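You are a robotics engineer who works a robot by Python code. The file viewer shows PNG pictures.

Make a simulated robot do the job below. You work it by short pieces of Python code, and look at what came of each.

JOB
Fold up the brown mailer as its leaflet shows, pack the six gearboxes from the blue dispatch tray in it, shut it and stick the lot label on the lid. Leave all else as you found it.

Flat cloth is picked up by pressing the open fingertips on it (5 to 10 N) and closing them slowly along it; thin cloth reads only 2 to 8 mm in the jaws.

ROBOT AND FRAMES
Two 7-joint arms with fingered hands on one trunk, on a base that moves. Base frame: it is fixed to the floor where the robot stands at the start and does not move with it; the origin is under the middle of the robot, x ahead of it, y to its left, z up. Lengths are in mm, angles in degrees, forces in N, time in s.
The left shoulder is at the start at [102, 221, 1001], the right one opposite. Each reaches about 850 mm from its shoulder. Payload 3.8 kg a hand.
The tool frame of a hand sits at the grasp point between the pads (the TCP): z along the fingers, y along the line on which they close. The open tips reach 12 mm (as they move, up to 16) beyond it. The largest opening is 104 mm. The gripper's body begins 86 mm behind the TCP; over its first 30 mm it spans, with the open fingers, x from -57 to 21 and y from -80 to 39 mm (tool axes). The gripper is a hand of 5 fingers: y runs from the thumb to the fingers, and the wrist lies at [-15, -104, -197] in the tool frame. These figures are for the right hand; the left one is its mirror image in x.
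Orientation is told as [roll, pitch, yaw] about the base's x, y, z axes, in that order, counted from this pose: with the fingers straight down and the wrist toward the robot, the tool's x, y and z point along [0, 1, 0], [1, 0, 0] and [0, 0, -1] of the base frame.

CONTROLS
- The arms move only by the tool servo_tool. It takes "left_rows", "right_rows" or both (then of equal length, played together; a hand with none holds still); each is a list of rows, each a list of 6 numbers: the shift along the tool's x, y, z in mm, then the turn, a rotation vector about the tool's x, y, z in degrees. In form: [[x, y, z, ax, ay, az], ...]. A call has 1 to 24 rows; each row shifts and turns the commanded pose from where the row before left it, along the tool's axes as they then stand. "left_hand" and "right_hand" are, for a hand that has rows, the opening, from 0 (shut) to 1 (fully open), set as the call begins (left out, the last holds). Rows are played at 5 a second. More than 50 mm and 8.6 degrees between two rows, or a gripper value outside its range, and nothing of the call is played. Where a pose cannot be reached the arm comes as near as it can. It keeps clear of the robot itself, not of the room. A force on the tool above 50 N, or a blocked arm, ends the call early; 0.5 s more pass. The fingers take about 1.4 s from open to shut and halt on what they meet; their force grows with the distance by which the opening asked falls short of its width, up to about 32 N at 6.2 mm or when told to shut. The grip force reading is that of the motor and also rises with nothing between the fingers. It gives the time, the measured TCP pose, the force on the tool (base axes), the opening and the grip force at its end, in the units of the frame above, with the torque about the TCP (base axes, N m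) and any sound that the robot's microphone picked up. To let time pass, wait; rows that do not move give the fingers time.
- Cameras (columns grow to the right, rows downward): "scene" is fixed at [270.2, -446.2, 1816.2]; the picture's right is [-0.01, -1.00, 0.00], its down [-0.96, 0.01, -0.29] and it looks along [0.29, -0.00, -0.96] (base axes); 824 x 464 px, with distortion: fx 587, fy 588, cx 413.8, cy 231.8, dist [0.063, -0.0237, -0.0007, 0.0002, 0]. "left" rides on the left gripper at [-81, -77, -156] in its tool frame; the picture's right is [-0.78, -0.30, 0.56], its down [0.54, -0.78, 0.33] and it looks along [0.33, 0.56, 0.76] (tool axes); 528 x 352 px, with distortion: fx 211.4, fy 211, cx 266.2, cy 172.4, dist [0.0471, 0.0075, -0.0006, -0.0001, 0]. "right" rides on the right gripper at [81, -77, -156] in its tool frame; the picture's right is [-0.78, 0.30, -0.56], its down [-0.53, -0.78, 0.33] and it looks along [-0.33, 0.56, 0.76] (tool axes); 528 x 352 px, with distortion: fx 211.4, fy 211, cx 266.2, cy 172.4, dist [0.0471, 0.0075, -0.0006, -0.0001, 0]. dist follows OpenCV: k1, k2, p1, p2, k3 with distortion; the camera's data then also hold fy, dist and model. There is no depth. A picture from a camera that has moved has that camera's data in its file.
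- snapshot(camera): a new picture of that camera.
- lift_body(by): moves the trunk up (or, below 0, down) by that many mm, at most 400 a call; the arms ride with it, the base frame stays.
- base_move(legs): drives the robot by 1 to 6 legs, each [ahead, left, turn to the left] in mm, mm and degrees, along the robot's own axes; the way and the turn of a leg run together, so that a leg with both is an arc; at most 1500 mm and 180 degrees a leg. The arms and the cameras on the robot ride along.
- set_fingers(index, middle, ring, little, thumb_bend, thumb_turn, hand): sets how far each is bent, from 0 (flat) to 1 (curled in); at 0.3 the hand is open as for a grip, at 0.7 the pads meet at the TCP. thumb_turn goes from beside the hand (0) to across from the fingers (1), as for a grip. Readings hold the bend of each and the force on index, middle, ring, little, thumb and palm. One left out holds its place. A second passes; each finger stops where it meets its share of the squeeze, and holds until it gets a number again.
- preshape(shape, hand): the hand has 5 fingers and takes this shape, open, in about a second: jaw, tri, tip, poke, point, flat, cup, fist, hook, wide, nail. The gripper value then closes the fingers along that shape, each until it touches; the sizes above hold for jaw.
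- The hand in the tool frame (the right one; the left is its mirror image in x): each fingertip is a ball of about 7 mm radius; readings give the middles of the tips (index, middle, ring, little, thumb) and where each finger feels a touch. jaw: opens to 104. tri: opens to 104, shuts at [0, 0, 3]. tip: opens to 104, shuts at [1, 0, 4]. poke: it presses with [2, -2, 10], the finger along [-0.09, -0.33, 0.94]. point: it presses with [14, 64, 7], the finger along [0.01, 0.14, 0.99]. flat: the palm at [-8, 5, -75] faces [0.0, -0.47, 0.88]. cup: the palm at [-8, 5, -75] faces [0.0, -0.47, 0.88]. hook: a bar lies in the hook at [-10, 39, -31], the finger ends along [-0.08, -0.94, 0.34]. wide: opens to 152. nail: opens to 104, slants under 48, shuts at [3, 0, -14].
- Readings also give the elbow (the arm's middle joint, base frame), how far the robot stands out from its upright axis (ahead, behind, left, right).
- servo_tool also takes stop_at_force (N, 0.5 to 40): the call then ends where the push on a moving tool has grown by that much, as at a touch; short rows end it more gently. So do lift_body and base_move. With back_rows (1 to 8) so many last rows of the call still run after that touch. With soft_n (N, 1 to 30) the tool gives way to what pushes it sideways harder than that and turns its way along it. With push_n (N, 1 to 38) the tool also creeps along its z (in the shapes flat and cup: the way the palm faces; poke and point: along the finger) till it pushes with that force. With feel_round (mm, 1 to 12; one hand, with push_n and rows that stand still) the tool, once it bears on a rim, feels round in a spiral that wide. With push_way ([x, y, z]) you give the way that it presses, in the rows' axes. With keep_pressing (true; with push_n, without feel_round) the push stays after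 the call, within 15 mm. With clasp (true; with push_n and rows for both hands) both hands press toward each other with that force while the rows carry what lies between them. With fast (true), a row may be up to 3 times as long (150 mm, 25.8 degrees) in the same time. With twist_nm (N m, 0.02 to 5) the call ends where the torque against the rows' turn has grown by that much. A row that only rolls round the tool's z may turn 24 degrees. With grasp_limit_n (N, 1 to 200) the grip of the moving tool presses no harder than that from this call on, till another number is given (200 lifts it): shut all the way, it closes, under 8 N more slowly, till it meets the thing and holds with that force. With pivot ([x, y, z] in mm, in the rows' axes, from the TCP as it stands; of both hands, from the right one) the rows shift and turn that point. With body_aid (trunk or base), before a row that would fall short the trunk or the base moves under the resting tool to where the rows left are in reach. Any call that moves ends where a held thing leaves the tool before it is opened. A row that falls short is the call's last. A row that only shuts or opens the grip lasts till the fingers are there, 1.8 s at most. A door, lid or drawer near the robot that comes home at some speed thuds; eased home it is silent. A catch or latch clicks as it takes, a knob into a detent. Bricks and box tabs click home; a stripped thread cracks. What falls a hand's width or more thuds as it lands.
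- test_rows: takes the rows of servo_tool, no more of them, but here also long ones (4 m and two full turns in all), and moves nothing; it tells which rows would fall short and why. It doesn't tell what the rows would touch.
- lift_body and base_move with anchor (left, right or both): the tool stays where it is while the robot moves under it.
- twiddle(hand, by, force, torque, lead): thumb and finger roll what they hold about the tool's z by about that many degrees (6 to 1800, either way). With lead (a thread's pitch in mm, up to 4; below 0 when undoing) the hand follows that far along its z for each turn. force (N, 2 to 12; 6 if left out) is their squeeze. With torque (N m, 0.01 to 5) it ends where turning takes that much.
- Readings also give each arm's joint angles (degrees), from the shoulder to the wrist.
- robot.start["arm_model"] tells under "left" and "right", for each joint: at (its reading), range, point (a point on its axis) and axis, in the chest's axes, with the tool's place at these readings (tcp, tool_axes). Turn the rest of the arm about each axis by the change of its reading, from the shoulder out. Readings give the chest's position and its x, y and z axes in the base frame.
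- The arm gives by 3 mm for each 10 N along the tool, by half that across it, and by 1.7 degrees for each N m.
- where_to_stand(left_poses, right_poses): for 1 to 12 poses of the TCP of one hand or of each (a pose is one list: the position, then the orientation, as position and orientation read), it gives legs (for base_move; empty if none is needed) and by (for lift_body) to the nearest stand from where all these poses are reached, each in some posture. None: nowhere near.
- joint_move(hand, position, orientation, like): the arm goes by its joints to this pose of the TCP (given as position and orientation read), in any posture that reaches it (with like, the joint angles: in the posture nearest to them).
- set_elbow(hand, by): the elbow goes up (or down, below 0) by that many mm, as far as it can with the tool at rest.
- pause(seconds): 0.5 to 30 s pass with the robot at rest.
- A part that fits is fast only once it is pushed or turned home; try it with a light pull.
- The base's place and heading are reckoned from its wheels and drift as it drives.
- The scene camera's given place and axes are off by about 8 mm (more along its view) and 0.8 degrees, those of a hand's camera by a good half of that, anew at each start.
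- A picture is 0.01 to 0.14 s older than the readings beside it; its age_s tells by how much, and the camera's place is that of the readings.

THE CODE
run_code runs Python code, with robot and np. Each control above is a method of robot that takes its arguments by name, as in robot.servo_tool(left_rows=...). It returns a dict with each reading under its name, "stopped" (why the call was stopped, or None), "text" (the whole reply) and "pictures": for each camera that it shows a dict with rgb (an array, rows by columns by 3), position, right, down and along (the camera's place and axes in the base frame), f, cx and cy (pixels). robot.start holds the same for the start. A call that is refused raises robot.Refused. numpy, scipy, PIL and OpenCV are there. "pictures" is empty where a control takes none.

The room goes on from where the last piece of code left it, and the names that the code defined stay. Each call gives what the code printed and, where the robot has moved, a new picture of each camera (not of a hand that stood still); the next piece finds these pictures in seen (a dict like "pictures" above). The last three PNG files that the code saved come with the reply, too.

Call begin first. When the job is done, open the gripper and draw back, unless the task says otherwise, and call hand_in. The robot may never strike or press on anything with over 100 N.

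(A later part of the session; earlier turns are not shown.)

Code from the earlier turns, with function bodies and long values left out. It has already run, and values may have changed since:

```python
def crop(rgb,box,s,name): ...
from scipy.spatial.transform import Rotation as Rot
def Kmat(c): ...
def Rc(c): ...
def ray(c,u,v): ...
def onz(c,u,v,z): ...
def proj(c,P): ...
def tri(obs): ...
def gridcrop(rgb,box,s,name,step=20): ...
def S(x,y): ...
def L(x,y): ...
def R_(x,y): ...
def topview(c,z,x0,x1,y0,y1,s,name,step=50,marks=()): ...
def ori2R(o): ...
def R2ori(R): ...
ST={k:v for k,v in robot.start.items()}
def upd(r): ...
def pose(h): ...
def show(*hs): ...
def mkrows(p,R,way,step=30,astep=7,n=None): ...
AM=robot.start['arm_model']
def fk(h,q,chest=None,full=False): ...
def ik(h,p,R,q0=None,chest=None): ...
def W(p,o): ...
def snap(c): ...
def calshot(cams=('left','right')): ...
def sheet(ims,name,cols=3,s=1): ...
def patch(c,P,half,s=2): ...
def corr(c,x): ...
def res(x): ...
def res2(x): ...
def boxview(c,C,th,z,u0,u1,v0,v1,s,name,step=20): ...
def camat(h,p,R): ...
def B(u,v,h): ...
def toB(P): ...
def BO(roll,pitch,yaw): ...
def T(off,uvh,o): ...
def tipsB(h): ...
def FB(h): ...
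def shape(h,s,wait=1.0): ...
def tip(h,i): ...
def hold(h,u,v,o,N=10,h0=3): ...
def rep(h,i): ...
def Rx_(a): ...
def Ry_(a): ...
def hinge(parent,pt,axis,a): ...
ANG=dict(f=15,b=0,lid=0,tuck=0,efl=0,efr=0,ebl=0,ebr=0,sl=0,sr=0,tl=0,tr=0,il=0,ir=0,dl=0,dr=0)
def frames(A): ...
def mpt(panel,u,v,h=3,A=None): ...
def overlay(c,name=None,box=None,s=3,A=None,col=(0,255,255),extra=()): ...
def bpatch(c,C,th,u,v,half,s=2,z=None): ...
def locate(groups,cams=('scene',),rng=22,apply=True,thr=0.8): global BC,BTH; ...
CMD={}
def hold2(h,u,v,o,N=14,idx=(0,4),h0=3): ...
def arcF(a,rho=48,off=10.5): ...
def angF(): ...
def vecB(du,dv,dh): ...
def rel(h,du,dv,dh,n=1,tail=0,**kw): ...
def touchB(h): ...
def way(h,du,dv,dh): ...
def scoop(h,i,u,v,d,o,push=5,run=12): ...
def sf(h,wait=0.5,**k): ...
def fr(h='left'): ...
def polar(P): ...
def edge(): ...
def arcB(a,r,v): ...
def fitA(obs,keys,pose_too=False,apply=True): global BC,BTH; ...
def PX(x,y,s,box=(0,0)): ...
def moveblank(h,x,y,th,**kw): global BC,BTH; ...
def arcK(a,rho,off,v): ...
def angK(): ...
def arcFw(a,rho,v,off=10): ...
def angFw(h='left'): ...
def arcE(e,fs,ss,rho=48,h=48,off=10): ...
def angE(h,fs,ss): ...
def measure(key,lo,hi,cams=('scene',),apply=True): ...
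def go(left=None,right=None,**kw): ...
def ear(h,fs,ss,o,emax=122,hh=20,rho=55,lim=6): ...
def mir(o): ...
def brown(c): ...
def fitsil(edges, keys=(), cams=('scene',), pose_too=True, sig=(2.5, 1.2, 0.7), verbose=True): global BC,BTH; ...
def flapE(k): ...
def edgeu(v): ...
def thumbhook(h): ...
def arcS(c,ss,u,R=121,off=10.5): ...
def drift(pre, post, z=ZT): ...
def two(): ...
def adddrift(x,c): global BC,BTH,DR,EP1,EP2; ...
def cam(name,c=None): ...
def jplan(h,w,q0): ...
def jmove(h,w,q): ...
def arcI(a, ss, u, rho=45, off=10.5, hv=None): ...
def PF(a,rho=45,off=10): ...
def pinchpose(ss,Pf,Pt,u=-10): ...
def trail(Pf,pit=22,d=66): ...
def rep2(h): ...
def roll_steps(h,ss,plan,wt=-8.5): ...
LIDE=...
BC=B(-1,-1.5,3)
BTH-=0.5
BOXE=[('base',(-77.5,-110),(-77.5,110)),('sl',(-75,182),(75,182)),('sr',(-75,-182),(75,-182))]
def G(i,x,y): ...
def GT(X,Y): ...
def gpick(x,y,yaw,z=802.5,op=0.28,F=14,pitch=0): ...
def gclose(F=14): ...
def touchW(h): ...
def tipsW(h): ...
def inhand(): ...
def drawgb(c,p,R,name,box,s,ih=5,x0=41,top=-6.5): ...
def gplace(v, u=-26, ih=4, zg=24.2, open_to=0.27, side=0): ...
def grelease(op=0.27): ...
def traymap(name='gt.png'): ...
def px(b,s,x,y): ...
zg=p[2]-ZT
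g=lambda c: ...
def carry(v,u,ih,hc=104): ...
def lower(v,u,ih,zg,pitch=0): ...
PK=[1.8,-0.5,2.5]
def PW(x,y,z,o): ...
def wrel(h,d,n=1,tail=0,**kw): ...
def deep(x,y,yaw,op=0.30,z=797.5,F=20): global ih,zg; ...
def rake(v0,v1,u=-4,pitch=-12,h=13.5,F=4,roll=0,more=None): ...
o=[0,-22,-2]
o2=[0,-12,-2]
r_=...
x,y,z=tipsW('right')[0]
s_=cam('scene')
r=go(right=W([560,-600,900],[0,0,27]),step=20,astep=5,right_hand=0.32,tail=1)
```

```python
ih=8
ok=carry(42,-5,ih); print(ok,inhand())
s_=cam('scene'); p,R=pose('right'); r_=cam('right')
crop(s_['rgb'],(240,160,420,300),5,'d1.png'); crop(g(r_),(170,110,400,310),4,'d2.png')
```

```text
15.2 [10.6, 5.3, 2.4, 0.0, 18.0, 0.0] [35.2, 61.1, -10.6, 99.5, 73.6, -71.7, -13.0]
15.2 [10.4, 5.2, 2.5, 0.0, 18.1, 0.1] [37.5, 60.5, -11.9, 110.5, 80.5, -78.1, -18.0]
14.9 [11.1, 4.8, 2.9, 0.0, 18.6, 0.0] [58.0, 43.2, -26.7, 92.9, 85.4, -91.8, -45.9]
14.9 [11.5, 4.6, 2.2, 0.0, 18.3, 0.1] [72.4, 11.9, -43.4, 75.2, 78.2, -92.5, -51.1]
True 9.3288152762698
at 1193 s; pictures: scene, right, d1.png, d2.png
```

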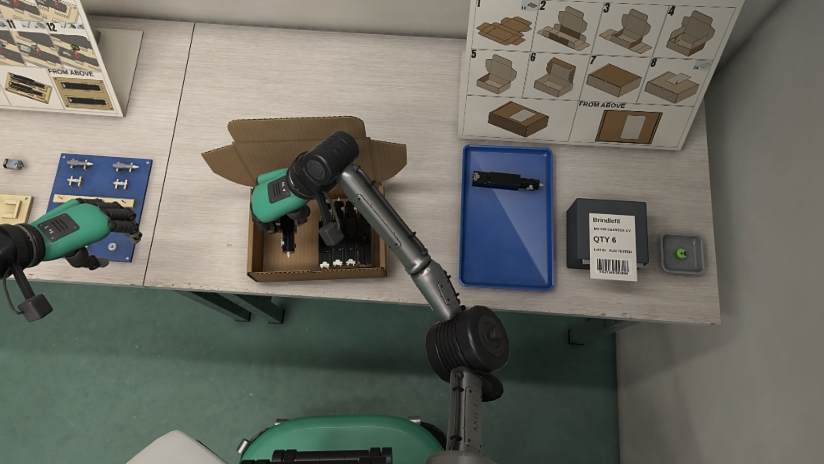

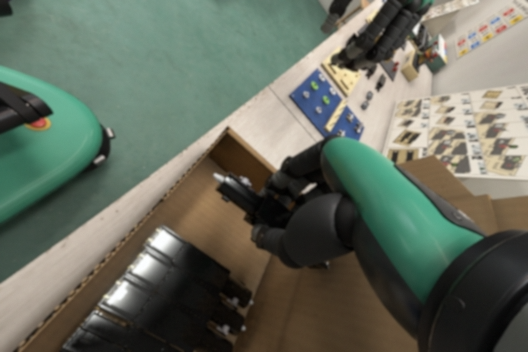

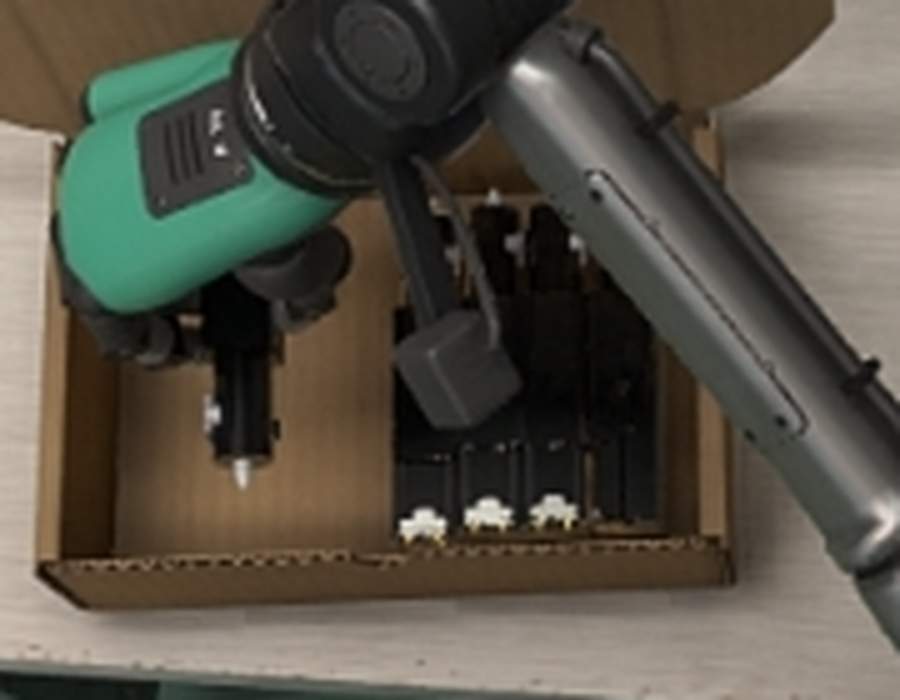

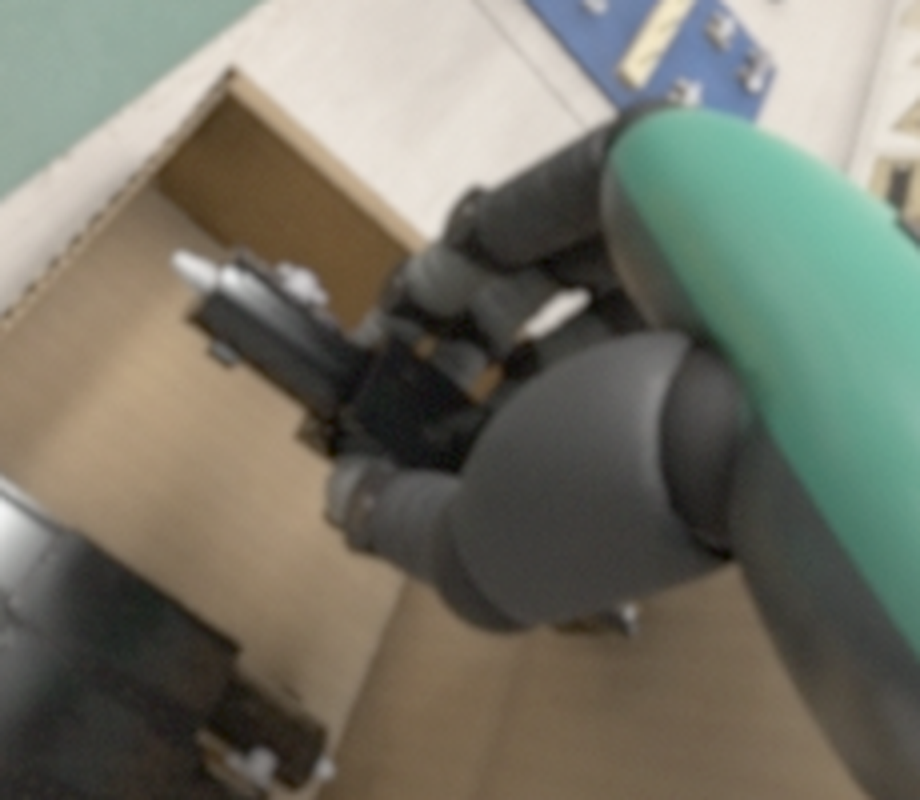

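```python
X,e=tri([(s_,*px((240,160),5,241,490)),(r_,*px((170,110),4,175,257))]); print(toB(X),e,toB(p))
ut=toB(X)[0]; du=-60.5-ut; print(du)
u=float(np.clip(toB(p)[0]+du,-7,0))
ok=lower(42,u,8,zg)
r_=cam('right'); crop(g(r_),(120,110,400,350),4,'r.png')
```

```text
[-62.1  39.3 108.1] [0.9, 0.9] [ -3.9  42.  100.2]
1.628967833611128
  off target right [ 3.5 -1.4 -2.1] 0.4
STOPPED: stopped in row 10 (right hand): the force on the tool changed by as much as was asked; the commanded pose now lies on the row's line, as far along as the tool got
down [-1.4 42.8 16.3] [-0.1 -0.8  1.6] [11.7, 4.1, 2.4, 0.1, 18.5, 0.0] stopped in row 10 (right hand): the force on the tool changed by as much as was asked; the commanded pose now lies on the row's line, as far along as the tool got
at 1200 s; pictures: scene, right, r.png
```

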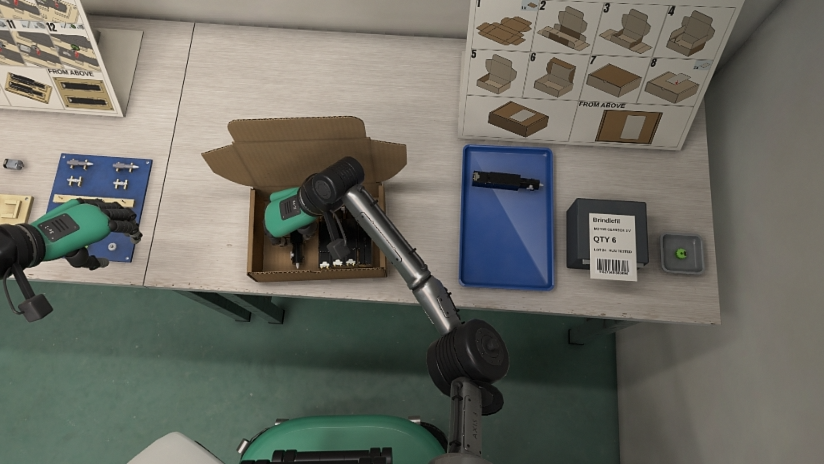

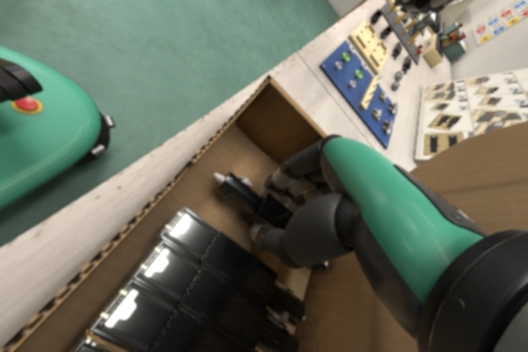

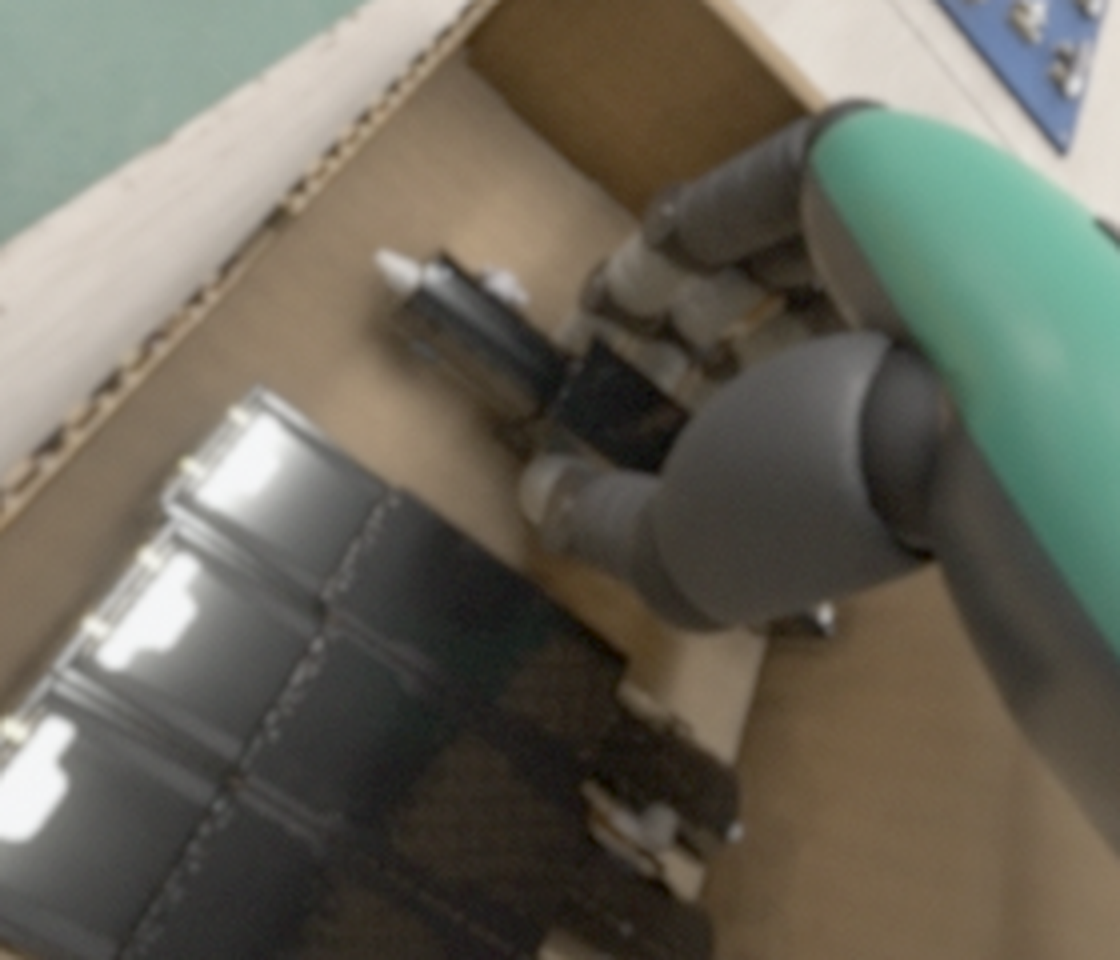

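```python
grelease(0.26)
shape('right','poke',0.5)
rake(67,32,u=3,roll=-10,pitch=-16)
r=go(right=W([500,-500,935],[0,0,50]),step=20,astep=5,tail=2); show('right')
fitsil(BOXE+LIDE,keys=('lid',))
s_=cam('scene'); boxview(s_,BC,BTH,808,-100,100,-130,130,4,'bv.png');
```

```text
released 25.6 [4.9, 2.4, 0.1, 0.1, 7.1, 0.0] [0.2 0.1 0.8]
right poke [[2.8, 0.1, 2.5], [-9.4, -4.0, -47.5], [-24.5, -6.1, -55.5], [-37.5, -9.3, -62.3], [5.8, -3.1, -41.1]]
[ 1.5 68.9 16.6]
[ 1.  34.5 14.5] [-0.2  0.6  1.3] [0.8, 0.0, 0.1, 0.1, 2.2, 0.1]
  off target right [ 2.2 -2.1 -2. ] 0.3
right p [ 502.2 -502.1  933. ] o [ 0.1 -0.1 50.3] F [ 0.6 -0.2  0.6] w 0.0 ff [0.0, 0.0, 0.0, 0.1, 0.0, 0.1] q [45, 63, -15, 117, 87, -82, -14]
box [ 571.9 -276.8  782.6] 1.57 {'lid': -6.6} score 0.254
at 1220 s; pictures: scene, right, bv.png
```

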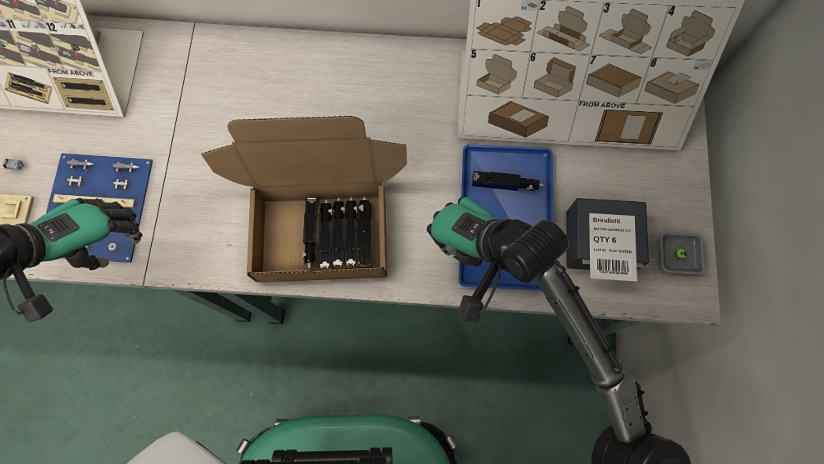

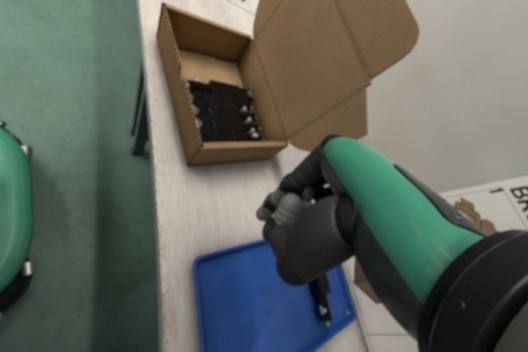

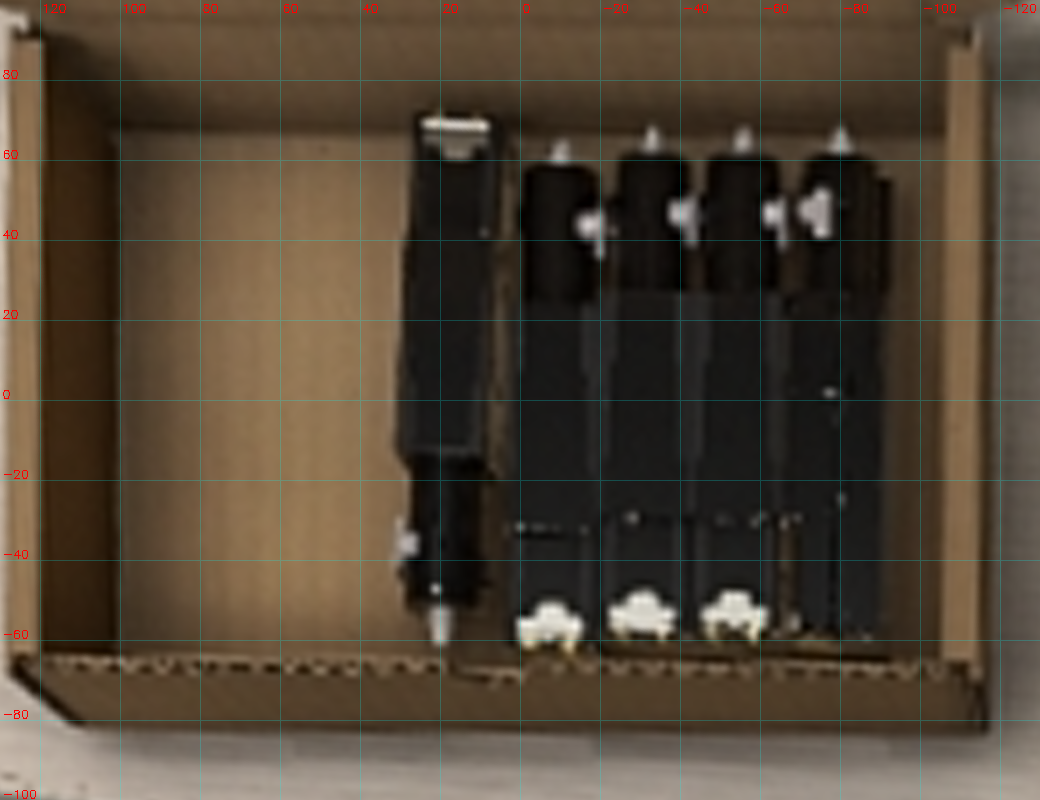

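```python
shape('right','jaw',0.5)
r=go(right=W([620,-580,900],[0,0,5]),step=20,astep=5,right_hand=0.32,tail=1)
print(deep(672,-598,1,op=0.32,z=798.5))
```

```text
right jaw [[6.0, 58.2, 3.2], [-10.9, 59.2, 3.5], [-27.8, 59.6, -0.1], [-42.3, 57.7, -18.5], [0.4, -59.6, 2.3]]
right p [ 671.9 -597.6  797.2] o [-0.1 -0.1  0.6] F [-0.3 -0.4  0.4] w 32.0 ff [0.0, 0.1, 0.0, 0.1, 0.0, 0.1] q [53, 46, -30, 83, 45, -67, 16]
17.2 [10.2, 5.4, 3.0, 0.0, 18.6, 0.0] [[5.7, 17.8, 4.4], [-10.7, 13.6, 4.3], [-26.8, 10.1, 0.2], [-42.3, 12.7, -12.3], [1.8, -17.1, 3.5]] [0.4, 0.3, 0.3] [[6.8, 12.4, 3.5], [-8.7, 9.2, 4.2], [-26.3, 5.2, 0.2], None, [0.2, -13.4, 2.9]]
zg 17.700000000000045 ih 12.283939356690752
right p [ 671.7 -596.7  809.2] o [-0.1 -0.1  0.6] F [-0.1  0.3 -1. ] w 15.9 ff [9.7, 5.5, 3.5, 0.0, 18.7, 0.0] q [54, 46, -30, 84, 45, -69, 16]
11.522209997812027
True
at 1235 s; pictures: scene, right, r.png
```

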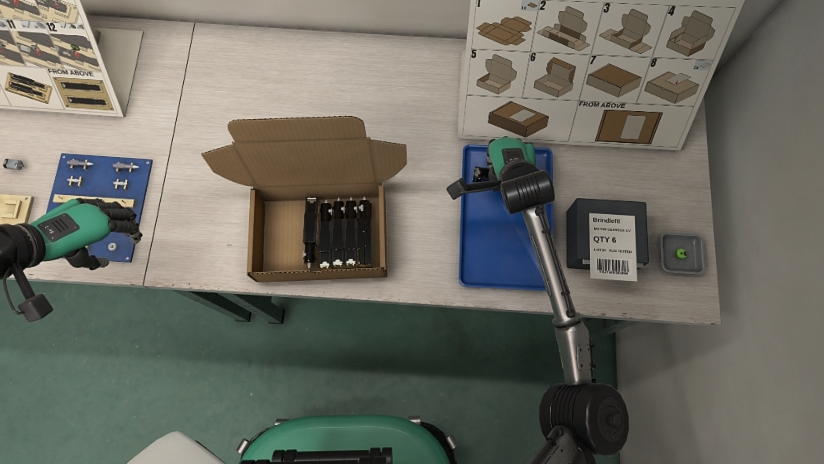

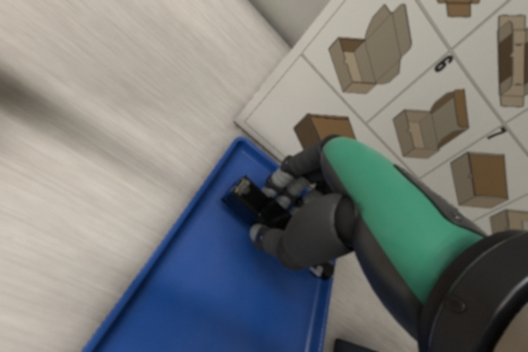

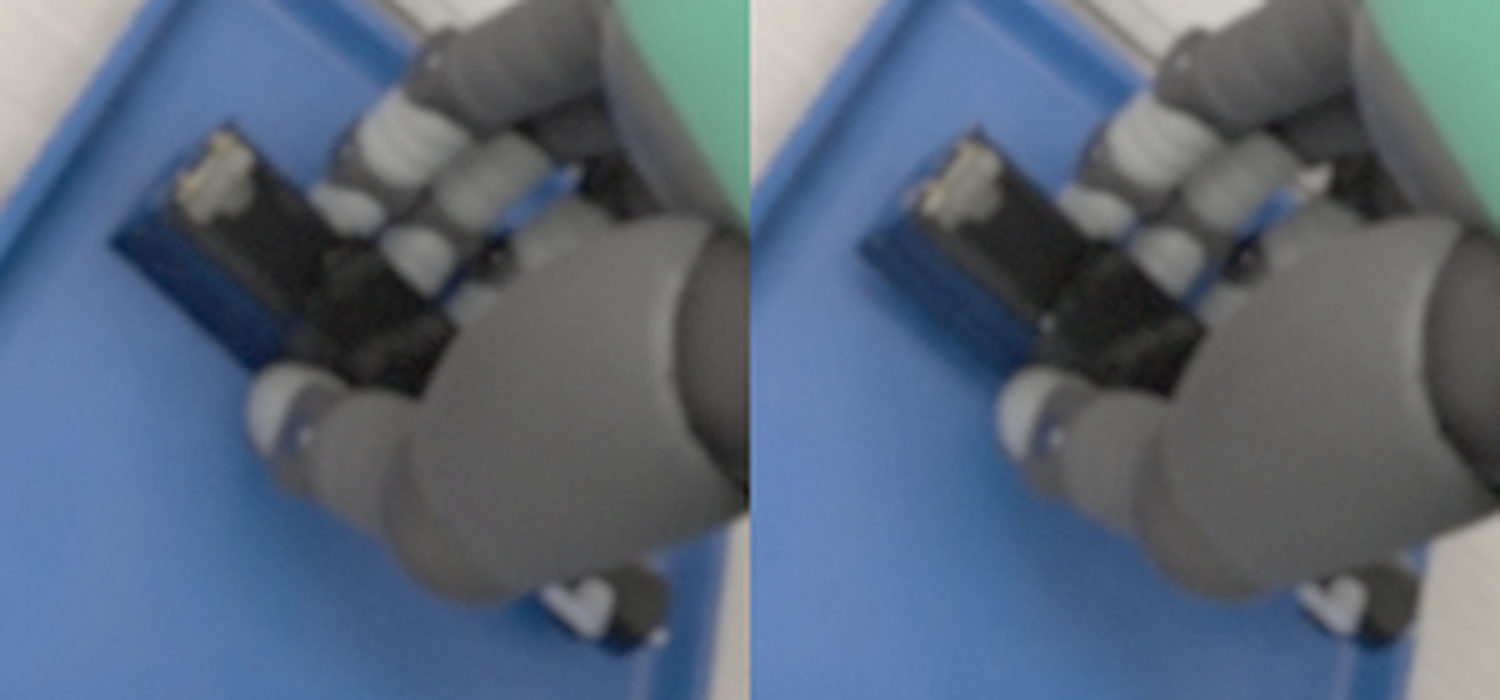

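```python
ih=10.5
ok=carry(50,-22,ih); print(ok,inhand())
if ok:
    RF=Rot.from_rotvec(np.radians(9)*np.array(vecB(1,0,0))).as_matrix()@BO(0,0,90+ih)
    r=go(right=T([0,0,0],(-22,64,92),RF),step=8,astep=3,tail=2); show('right'); print('out of reach' in r['text'])
s_=cam('scene'); p,R=pose('right')
drawgb(s_,p,R,'d1.png',(230,160,410,300),5,ih=ih,x0=39,top=-9)
r_=cam('right'); r_['rgb']=g(r_); drawgb(r_,p,R,'d2.png',(170,110,400,310),4,ih=ih,x0=39,top=-9)
```

```text
15.7 [9.5, 6.1, 3.6, 0.1, 19.1, 0.0] [57.2, 46.4, -29.0, 85.7, 46.7, -73.7, 16.0]
15.7 [9.5, 5.5, 4.0, 0.0, 18.9, 0.1] [39.1, 64.8, -16.0, 110.3, 84.4, -74.2, -18.3]
15.7 [9.9, 5.5, 3.4, 0.0, 18.6, 0.0] [56.3, 47.7, -28.1, 97.5, 89.1, -89.3, -43.8]
15.7 [9.8, 5.4, 3.5, 0.0, 18.7, 0.0] [72.6, 13.7, -47.0, 78.7, 82.0, -91.3, -50.1]
True 9.739898077436731
right p [ 548.3 -214.1  870.3] o [ -1.8  -8.8 102.4] F [-0.6 -0.3  0.1] w 15.7 ff [9.8, 5.4, 3.4, 0.0, 18.7, 0.1] q [68, 14, -44, 80, 84, -86, -54]
False
at 1247 s; pictures: scene, right, d1.png, d2.png
```

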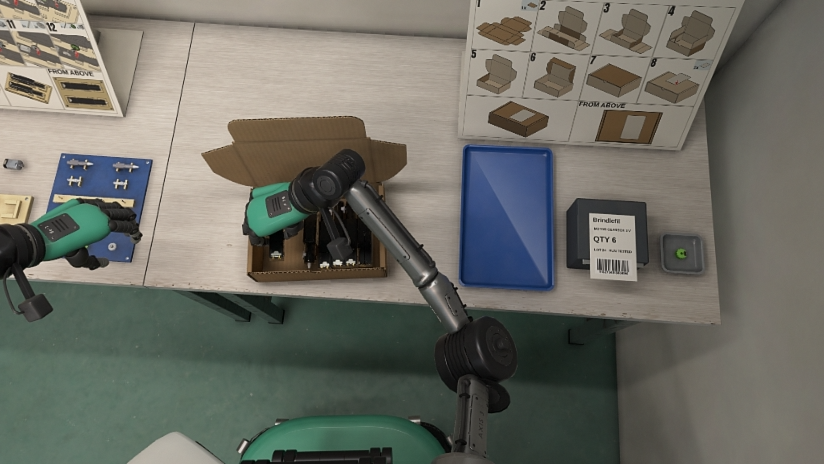

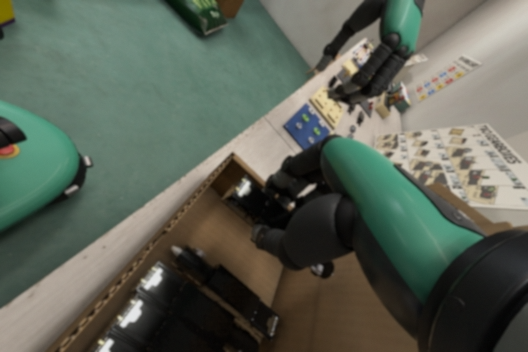

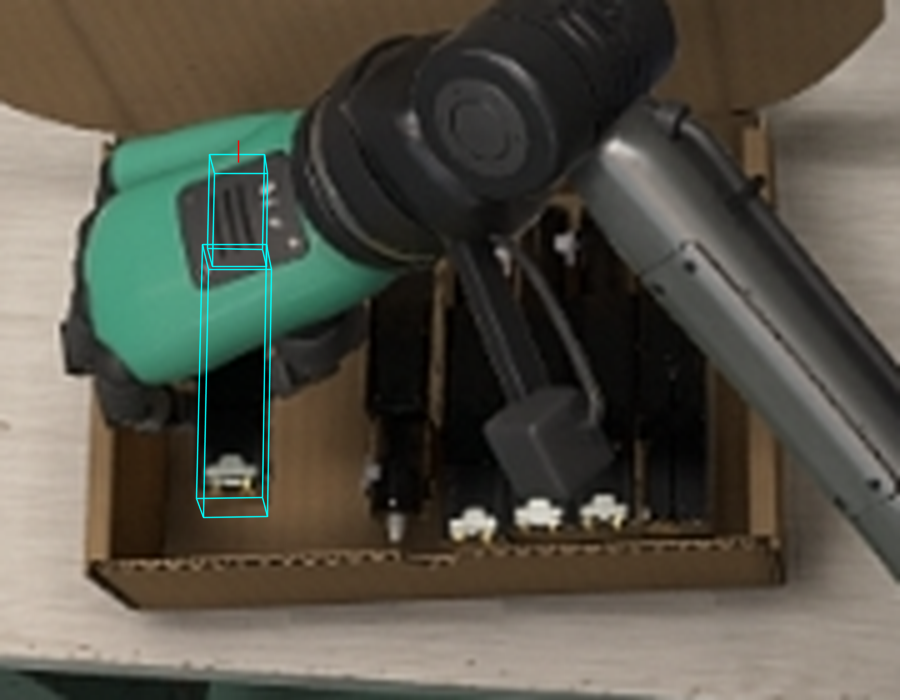

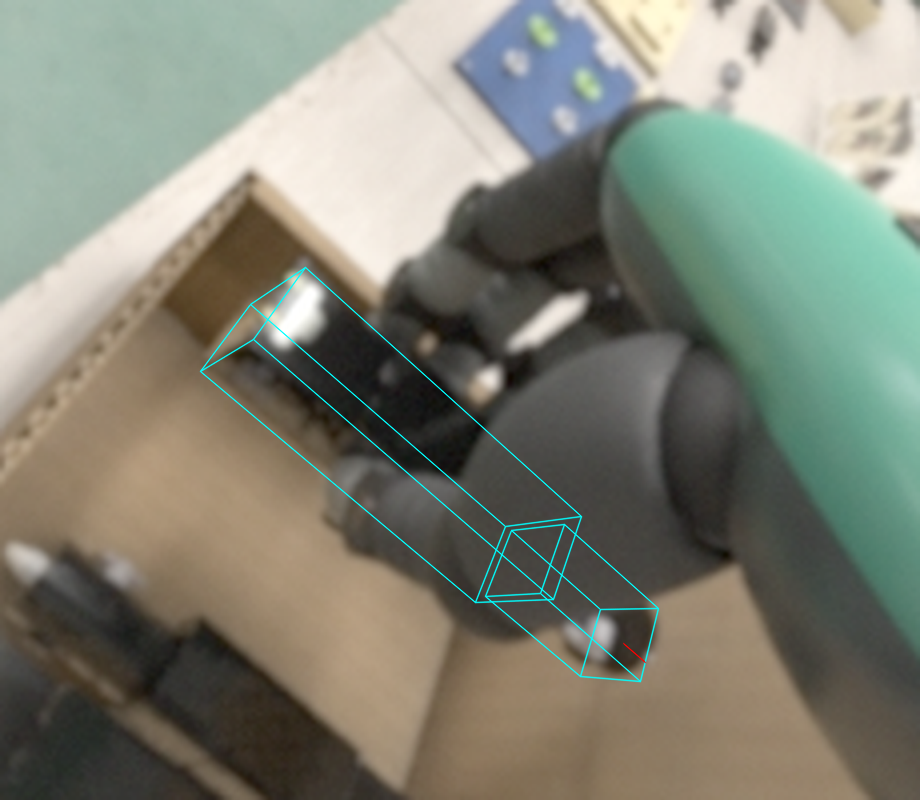

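```python
r=go(right=[T([0,0,0],(-23,63.5,45),RF)],step=5,stop_at_force=2.5,tail=2); print(toB(pose('right')[0]),FB('right'),ST['right_finger forces'])
if not r['stopped']:
    r=go(right=T([0,0,0],(-23,63.5,13),RF),step=2,stop_at_force=2.5); print('down',toB(pose('right')[0]),FB('right'),ST['right_finger forces'],touchB('right'))
r_=cam('right'); crop(g(r_),(150,110,400,330),4,'r.png')
s_=cam('scene'); crop(s_['rgb'],(230,160,410,300),5,'sc.png')
```

```text
[-22.4  62.5  44.6] [-0.  -0.5  0.1] [9.7, 5.7, 3.6, 0.1, 19.1, 0.0]
STOPPED: stopped in row 7 (right hand): the force on the tool changed by as much as was asked; the commanded pose now lies on the row's line, as far along as the tool got
down [-22.4  62.2  34.7] [0.7 0.1 0. ] [9.7, 5.8, 3.7, 0.0, 19.2, 0.0] [[-31.1, 73.3, 32.2], [-13.3, 74.0, 32.5], [3.3, 73.3, 34.5], None, [-18.8, 50.3, 29.7]]
at 1251 s; pictures: scene, right, r.png, sc.png
```

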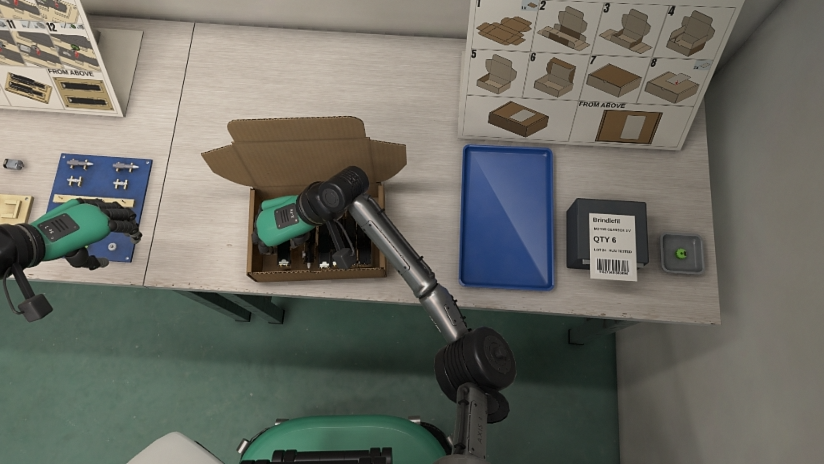

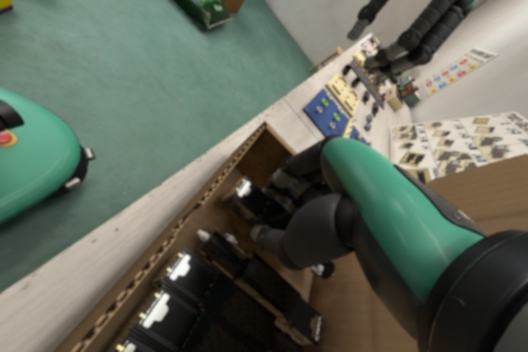

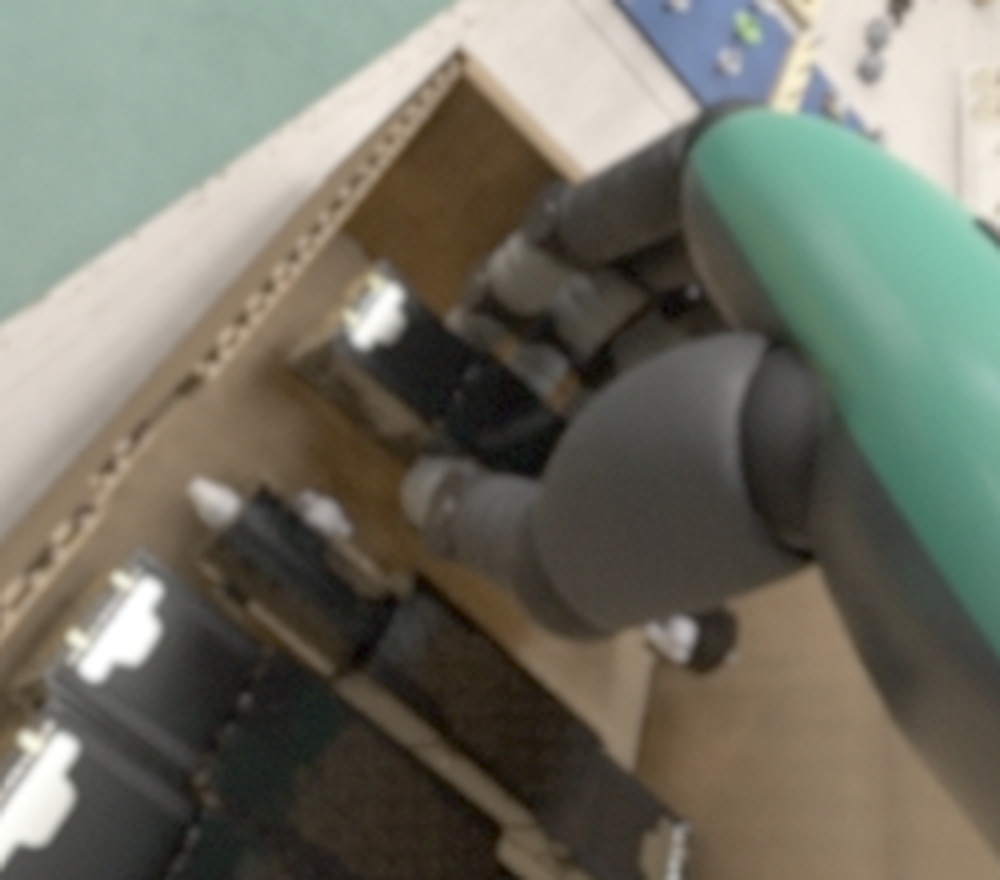

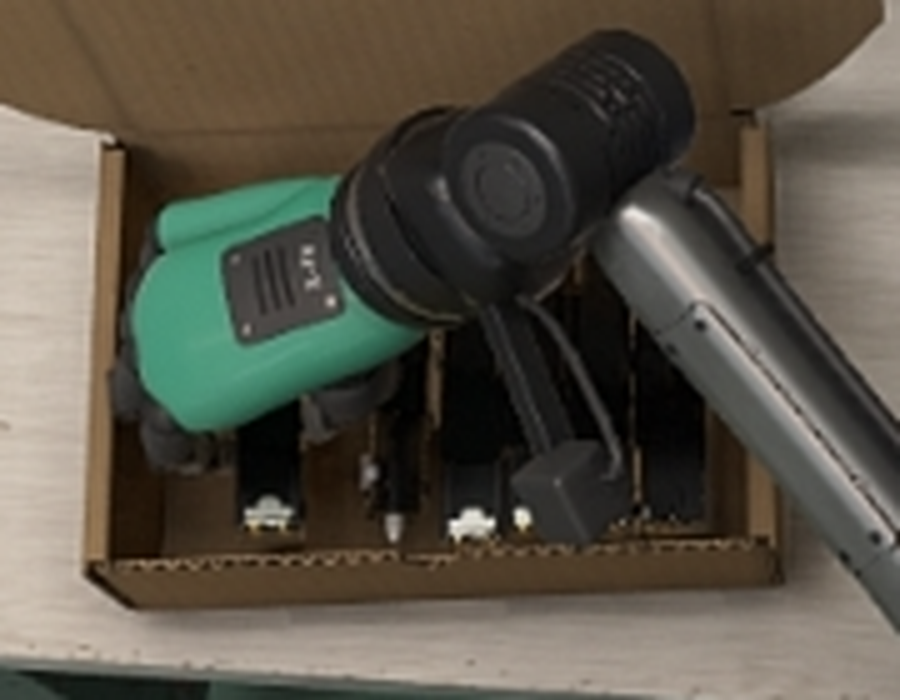

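```python
r=go(right=[T([0,0,0],(-23,58.5,34),RF),T([0,0,0],(-23,58,13),RF)],step=2,stop_at_force=2.5); print('down',toB(pose('right')[0]),FB('right'),ST['right_finger forces'],touchB('right'))
r_=cam('right'); crop(g(r_),(150,110,400,330),4,'r.png')
s_=cam('scene'); crop(s_['rgb'],(230,160,410,300),5,'sc.png')
```

```text
STOPPED: stopped in row 10 (right hand): the force on the tool changed by as much as was asked; the commanded pose now lies on the row's line, as far along as the tool got
down [-23.8  58.8  22.1] [-0.5 -1.1 -0.6] [10.0, 5.7, 3.7, 0.0, 19.6, 0.1] [[-32.4, 70.2, 19.8], [-14.1, 70.4, 19.8], [1.4, 69.9, 22.7], None, [-21.2, 46.8, 16.5]]
at 1254 s; pictures: scene, right, r.png, sc.png
```

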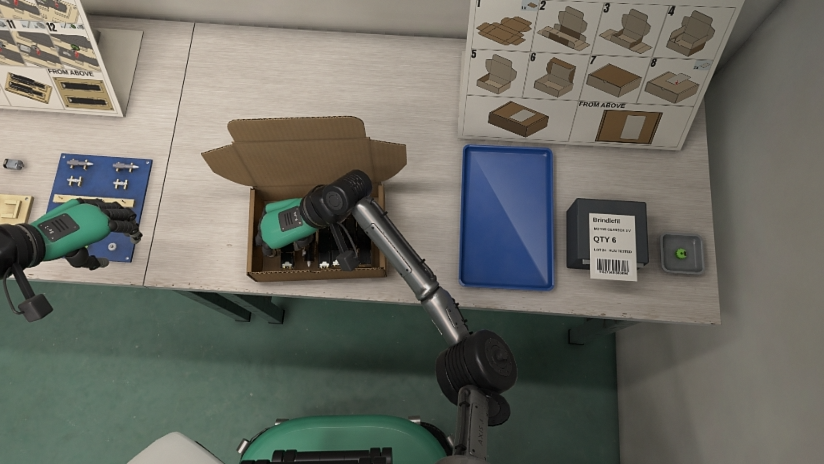

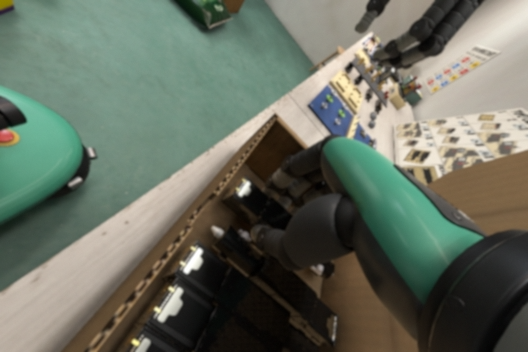

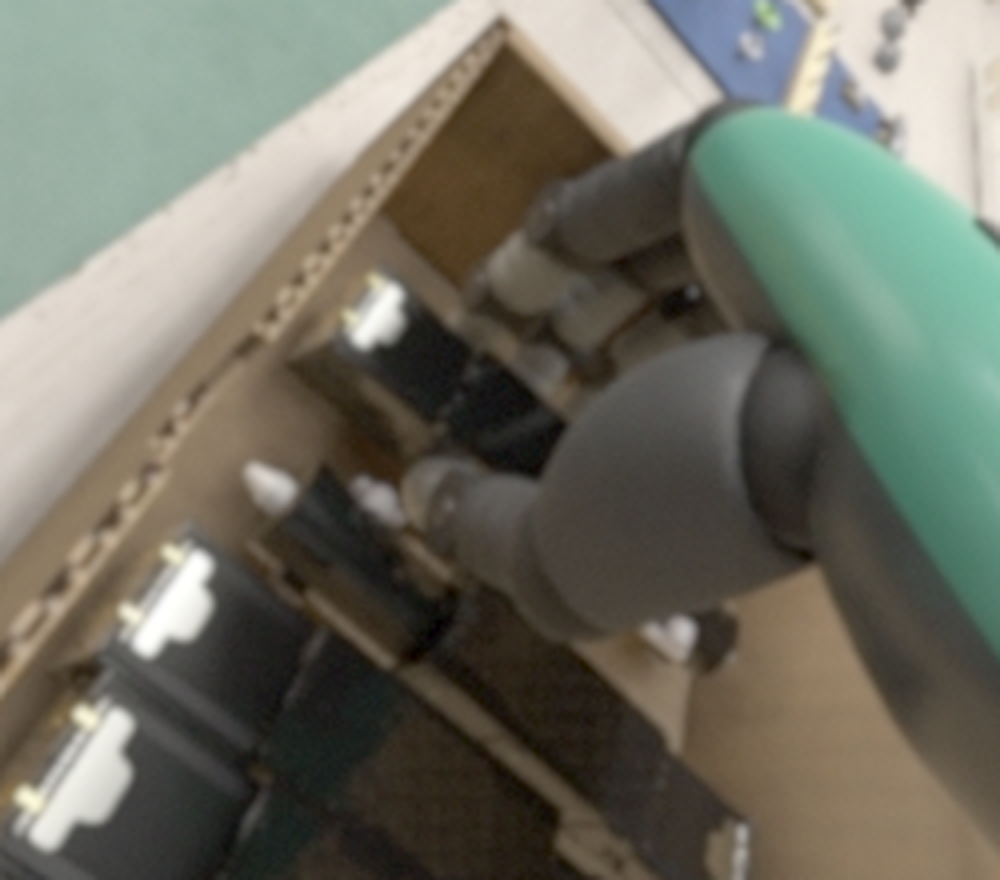

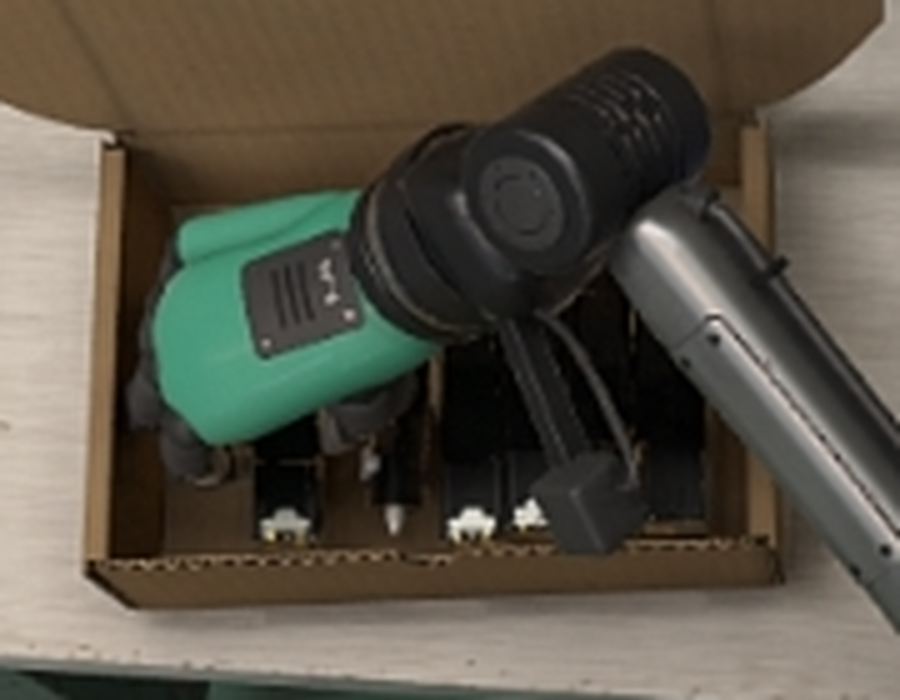

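```python
upd(robot.servo_tool(right_rows=[[0]*6]*7,right_hand=0.27)); print('released',ST['right_width'],ST['right_finger forces'],FB('right'))
if max(ST['right_finger forces'][:3])<1.5:
    p,R=pose('right'); go(right=(p+[0,0,25],R),step=5,sync=True); go(right=(p+[0,0,100],R),step=20)
    r=go(right=W([500,-500,935],[0,0,50]),step=20,astep=5,tail=2); show('right')
    fitsil(BOXE+LIDE,keys=('lid',))
s_=cam('scene'); boxview(s_,BC,BTH,808,-100,100,-130,130,4,'bv.png');
```

```text
released 27.5 [0.1, 0.9, 0.1, 0.0, 3.1, 0.0] [0.1 0.2 2.2]
right p [ 499.8 -500.1  936.3] o [ 0.   0.1 50.4] F [1.2 0.1 0.5] w 28.4 ff [0.0, 0.1, 0.1, 0.1, 0.0, 0.0] q [44, 61, -13, 117, 85, -84, -14]
box [ 573.9 -272.3  782.6] 1.47 {'lid': -6.6} score 0.254
at 1263 s; pictures: scene, right, bv.png
```

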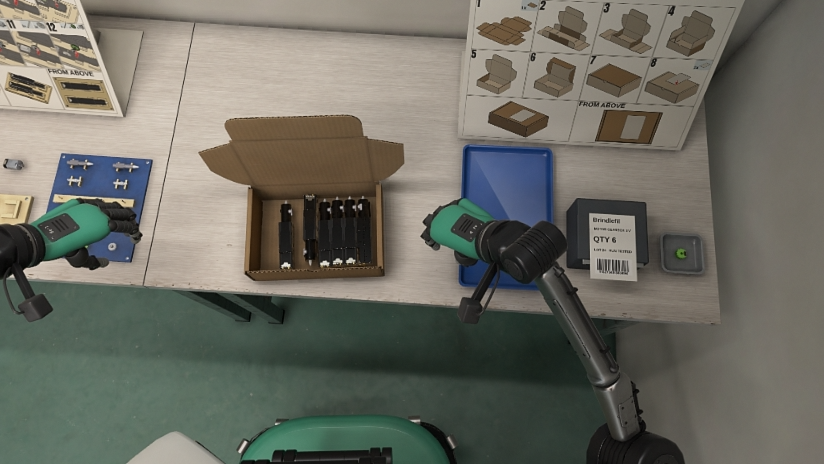

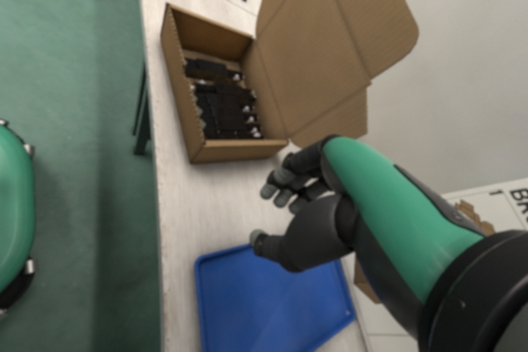

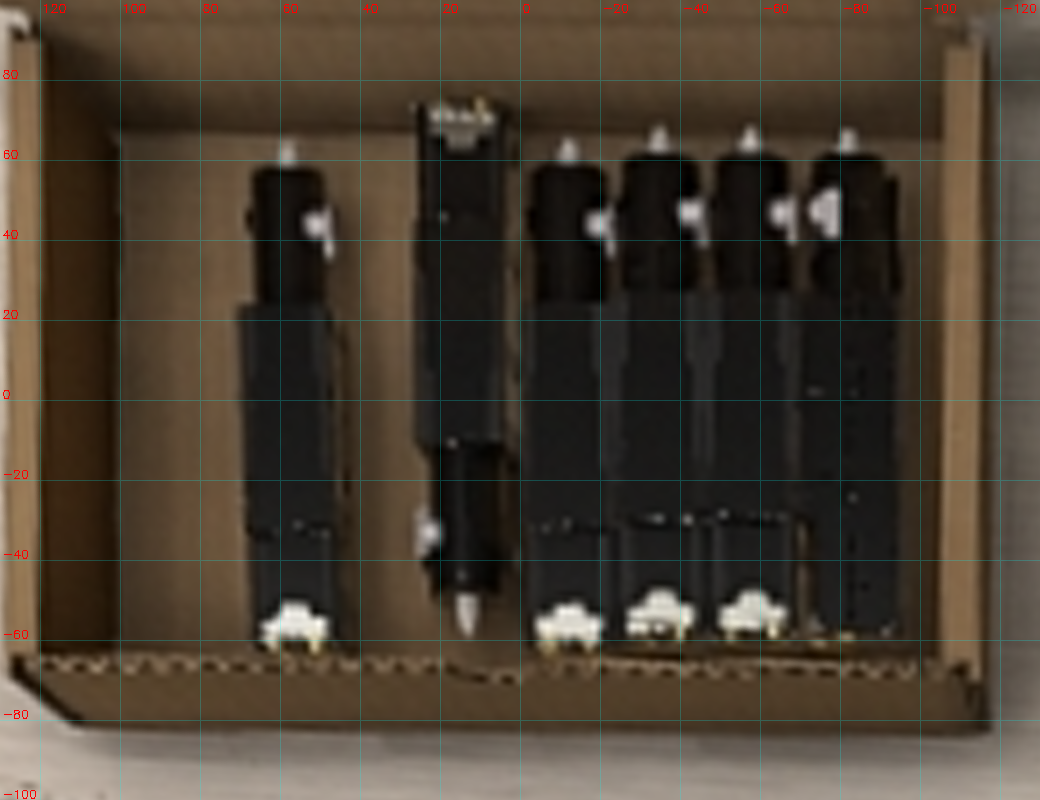

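```python
r=upd(robot.lift_body(by=90)); CMD.clear(); show('left','right'); print(ST['chest position'],ST['trunk travel left (down, up)'])
def flap_pt(side,th,s=105,w=42,r=8):
    k='dl' if side>0 else 'dr'
    return mpt(k,141.5+s,side*(104.5+w),-r,{**ANG,k:th})
for th in(0,30,60,90,125): print(th,flap_pt(-1,th))
for v in(-70,70): print(mpt('tuck',299,v,1.5),mpt('tuck',350,v,1.5))
def chk(h,w,q0=None):
    q,e,a=ik(h,*w,q0=q0); P,R,pts=fk(h,q,full=True); print(h,q.round(),round(e,1),round(a,1),'elbow',pts[3]); return q
print(AM['left']['range'],AM['right']['range'])
for h,v,y in(('left',-70,-4),('right',70,4)):
    chk(h,T([0,0,0],(103,v,300),(0,0,y))); chk(h,T([0,0,0],(96,v,222),(0,0,y)))
for th in(0,60,125):
    chk('right',T(PK,flap_pt(-1,th),(75,0,0)))
    chk('left',T([-1.8,-.5,2.5],flap_pt(1,th),(-75,0,0)))
```

```text
left p [ 519.5   21.3 1008.4] o [ -0.1   0.1 -44.9] F [ 0.   0.6 -0.2] w 40.3 ff [0.1, 0.0, 0.1, 0.1, 0.1, 0.1] q [39, 58, -15, 106, 80, -82, -18]
right p [ 501.2 -499.8 1023.6] o [ 0.2  0.2 49.9] F [ 1.1 -0.6  0.5] w 28.4 ff [0.0, 0.0, 0.0, 0.0, 0.0, 0.1] q [43, 56, -18, 110, 82, -85, -16]
[20.6, -257.7, 1189.3] [-261.0, 195.0]
0 [  99.9 -146.5  170.3]
30 [  77.8 -145.6  173.3]
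60 [  59.1 -133.7  175.7]
90 [  48.8 -114.   177.1]
125 [ 51.  -88.2 176.8]
[ 97.4 -70.  223.6] [104.1 -70.  274.2]
[ 97.4  70.  223.6] [104.1  70.  274.2]
[[-66.0, 170.0], [-23.0, 147.0], [-147.0, 147.0], [2.0, 144.0], [-164.0, 164.0], [-115.0, 115.0], [-172.0, 172.0]] [[-66.0, 170.0], [-23.0, 147.0], [-147.0, 147.0], [2.0, 144.0], [-164.0, 164.0], [-115.0, 115.0], [-172.0, 172.0]]
left [ 88. -10. -50.  46.  29. -84.  40.] 0.0 0.0 elbow [ 344.1 -112.  1167.6]
left [ 83.  -4. -62.  53.  34. -79.  48.] 0.0 0.0 elbow [ 345.3  -86.6 1132.7]
right [ 92.  -1. -64.  54.  45. -82.  43.] 0.0 0.0 elbow [ 351.  -448.4 1180.6]
right [ 81.   1. -61.  60.  36. -79.  45.] 0.0 0.0 elbow [ 345.3 -457.9 1124. ]
right [ 44.  22. -10.  57.  97. -59.   3.] 0.0 0.0 elbow [ 251.2 -582.2  989.1]
left [ 39.  25. -16.  67.  98. -50.   9.] 0.0 0.0 elbow [231.9  79.1 976.9]
right [ 34.  28. -13.  74. 100. -54.  10.] 0.0 0.0 elbow [ 209.  -609.6  969.7]
left [ 30.  28. -15.  82.  95. -46.  17.] 0.0 0.0 elbow [194.8  95.1 960. ]
right [ 32.  26. -16.  80.  95. -49.  16.] 0.0 0.0 elbow [ 203.  -599.2  959.8]
left [ 30.  28. -21.  86.  91. -40.  23.] 0.0 0.0 elbow [195.5  90.  957.4]
at 1264 s; pictures: scene, right, left
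```

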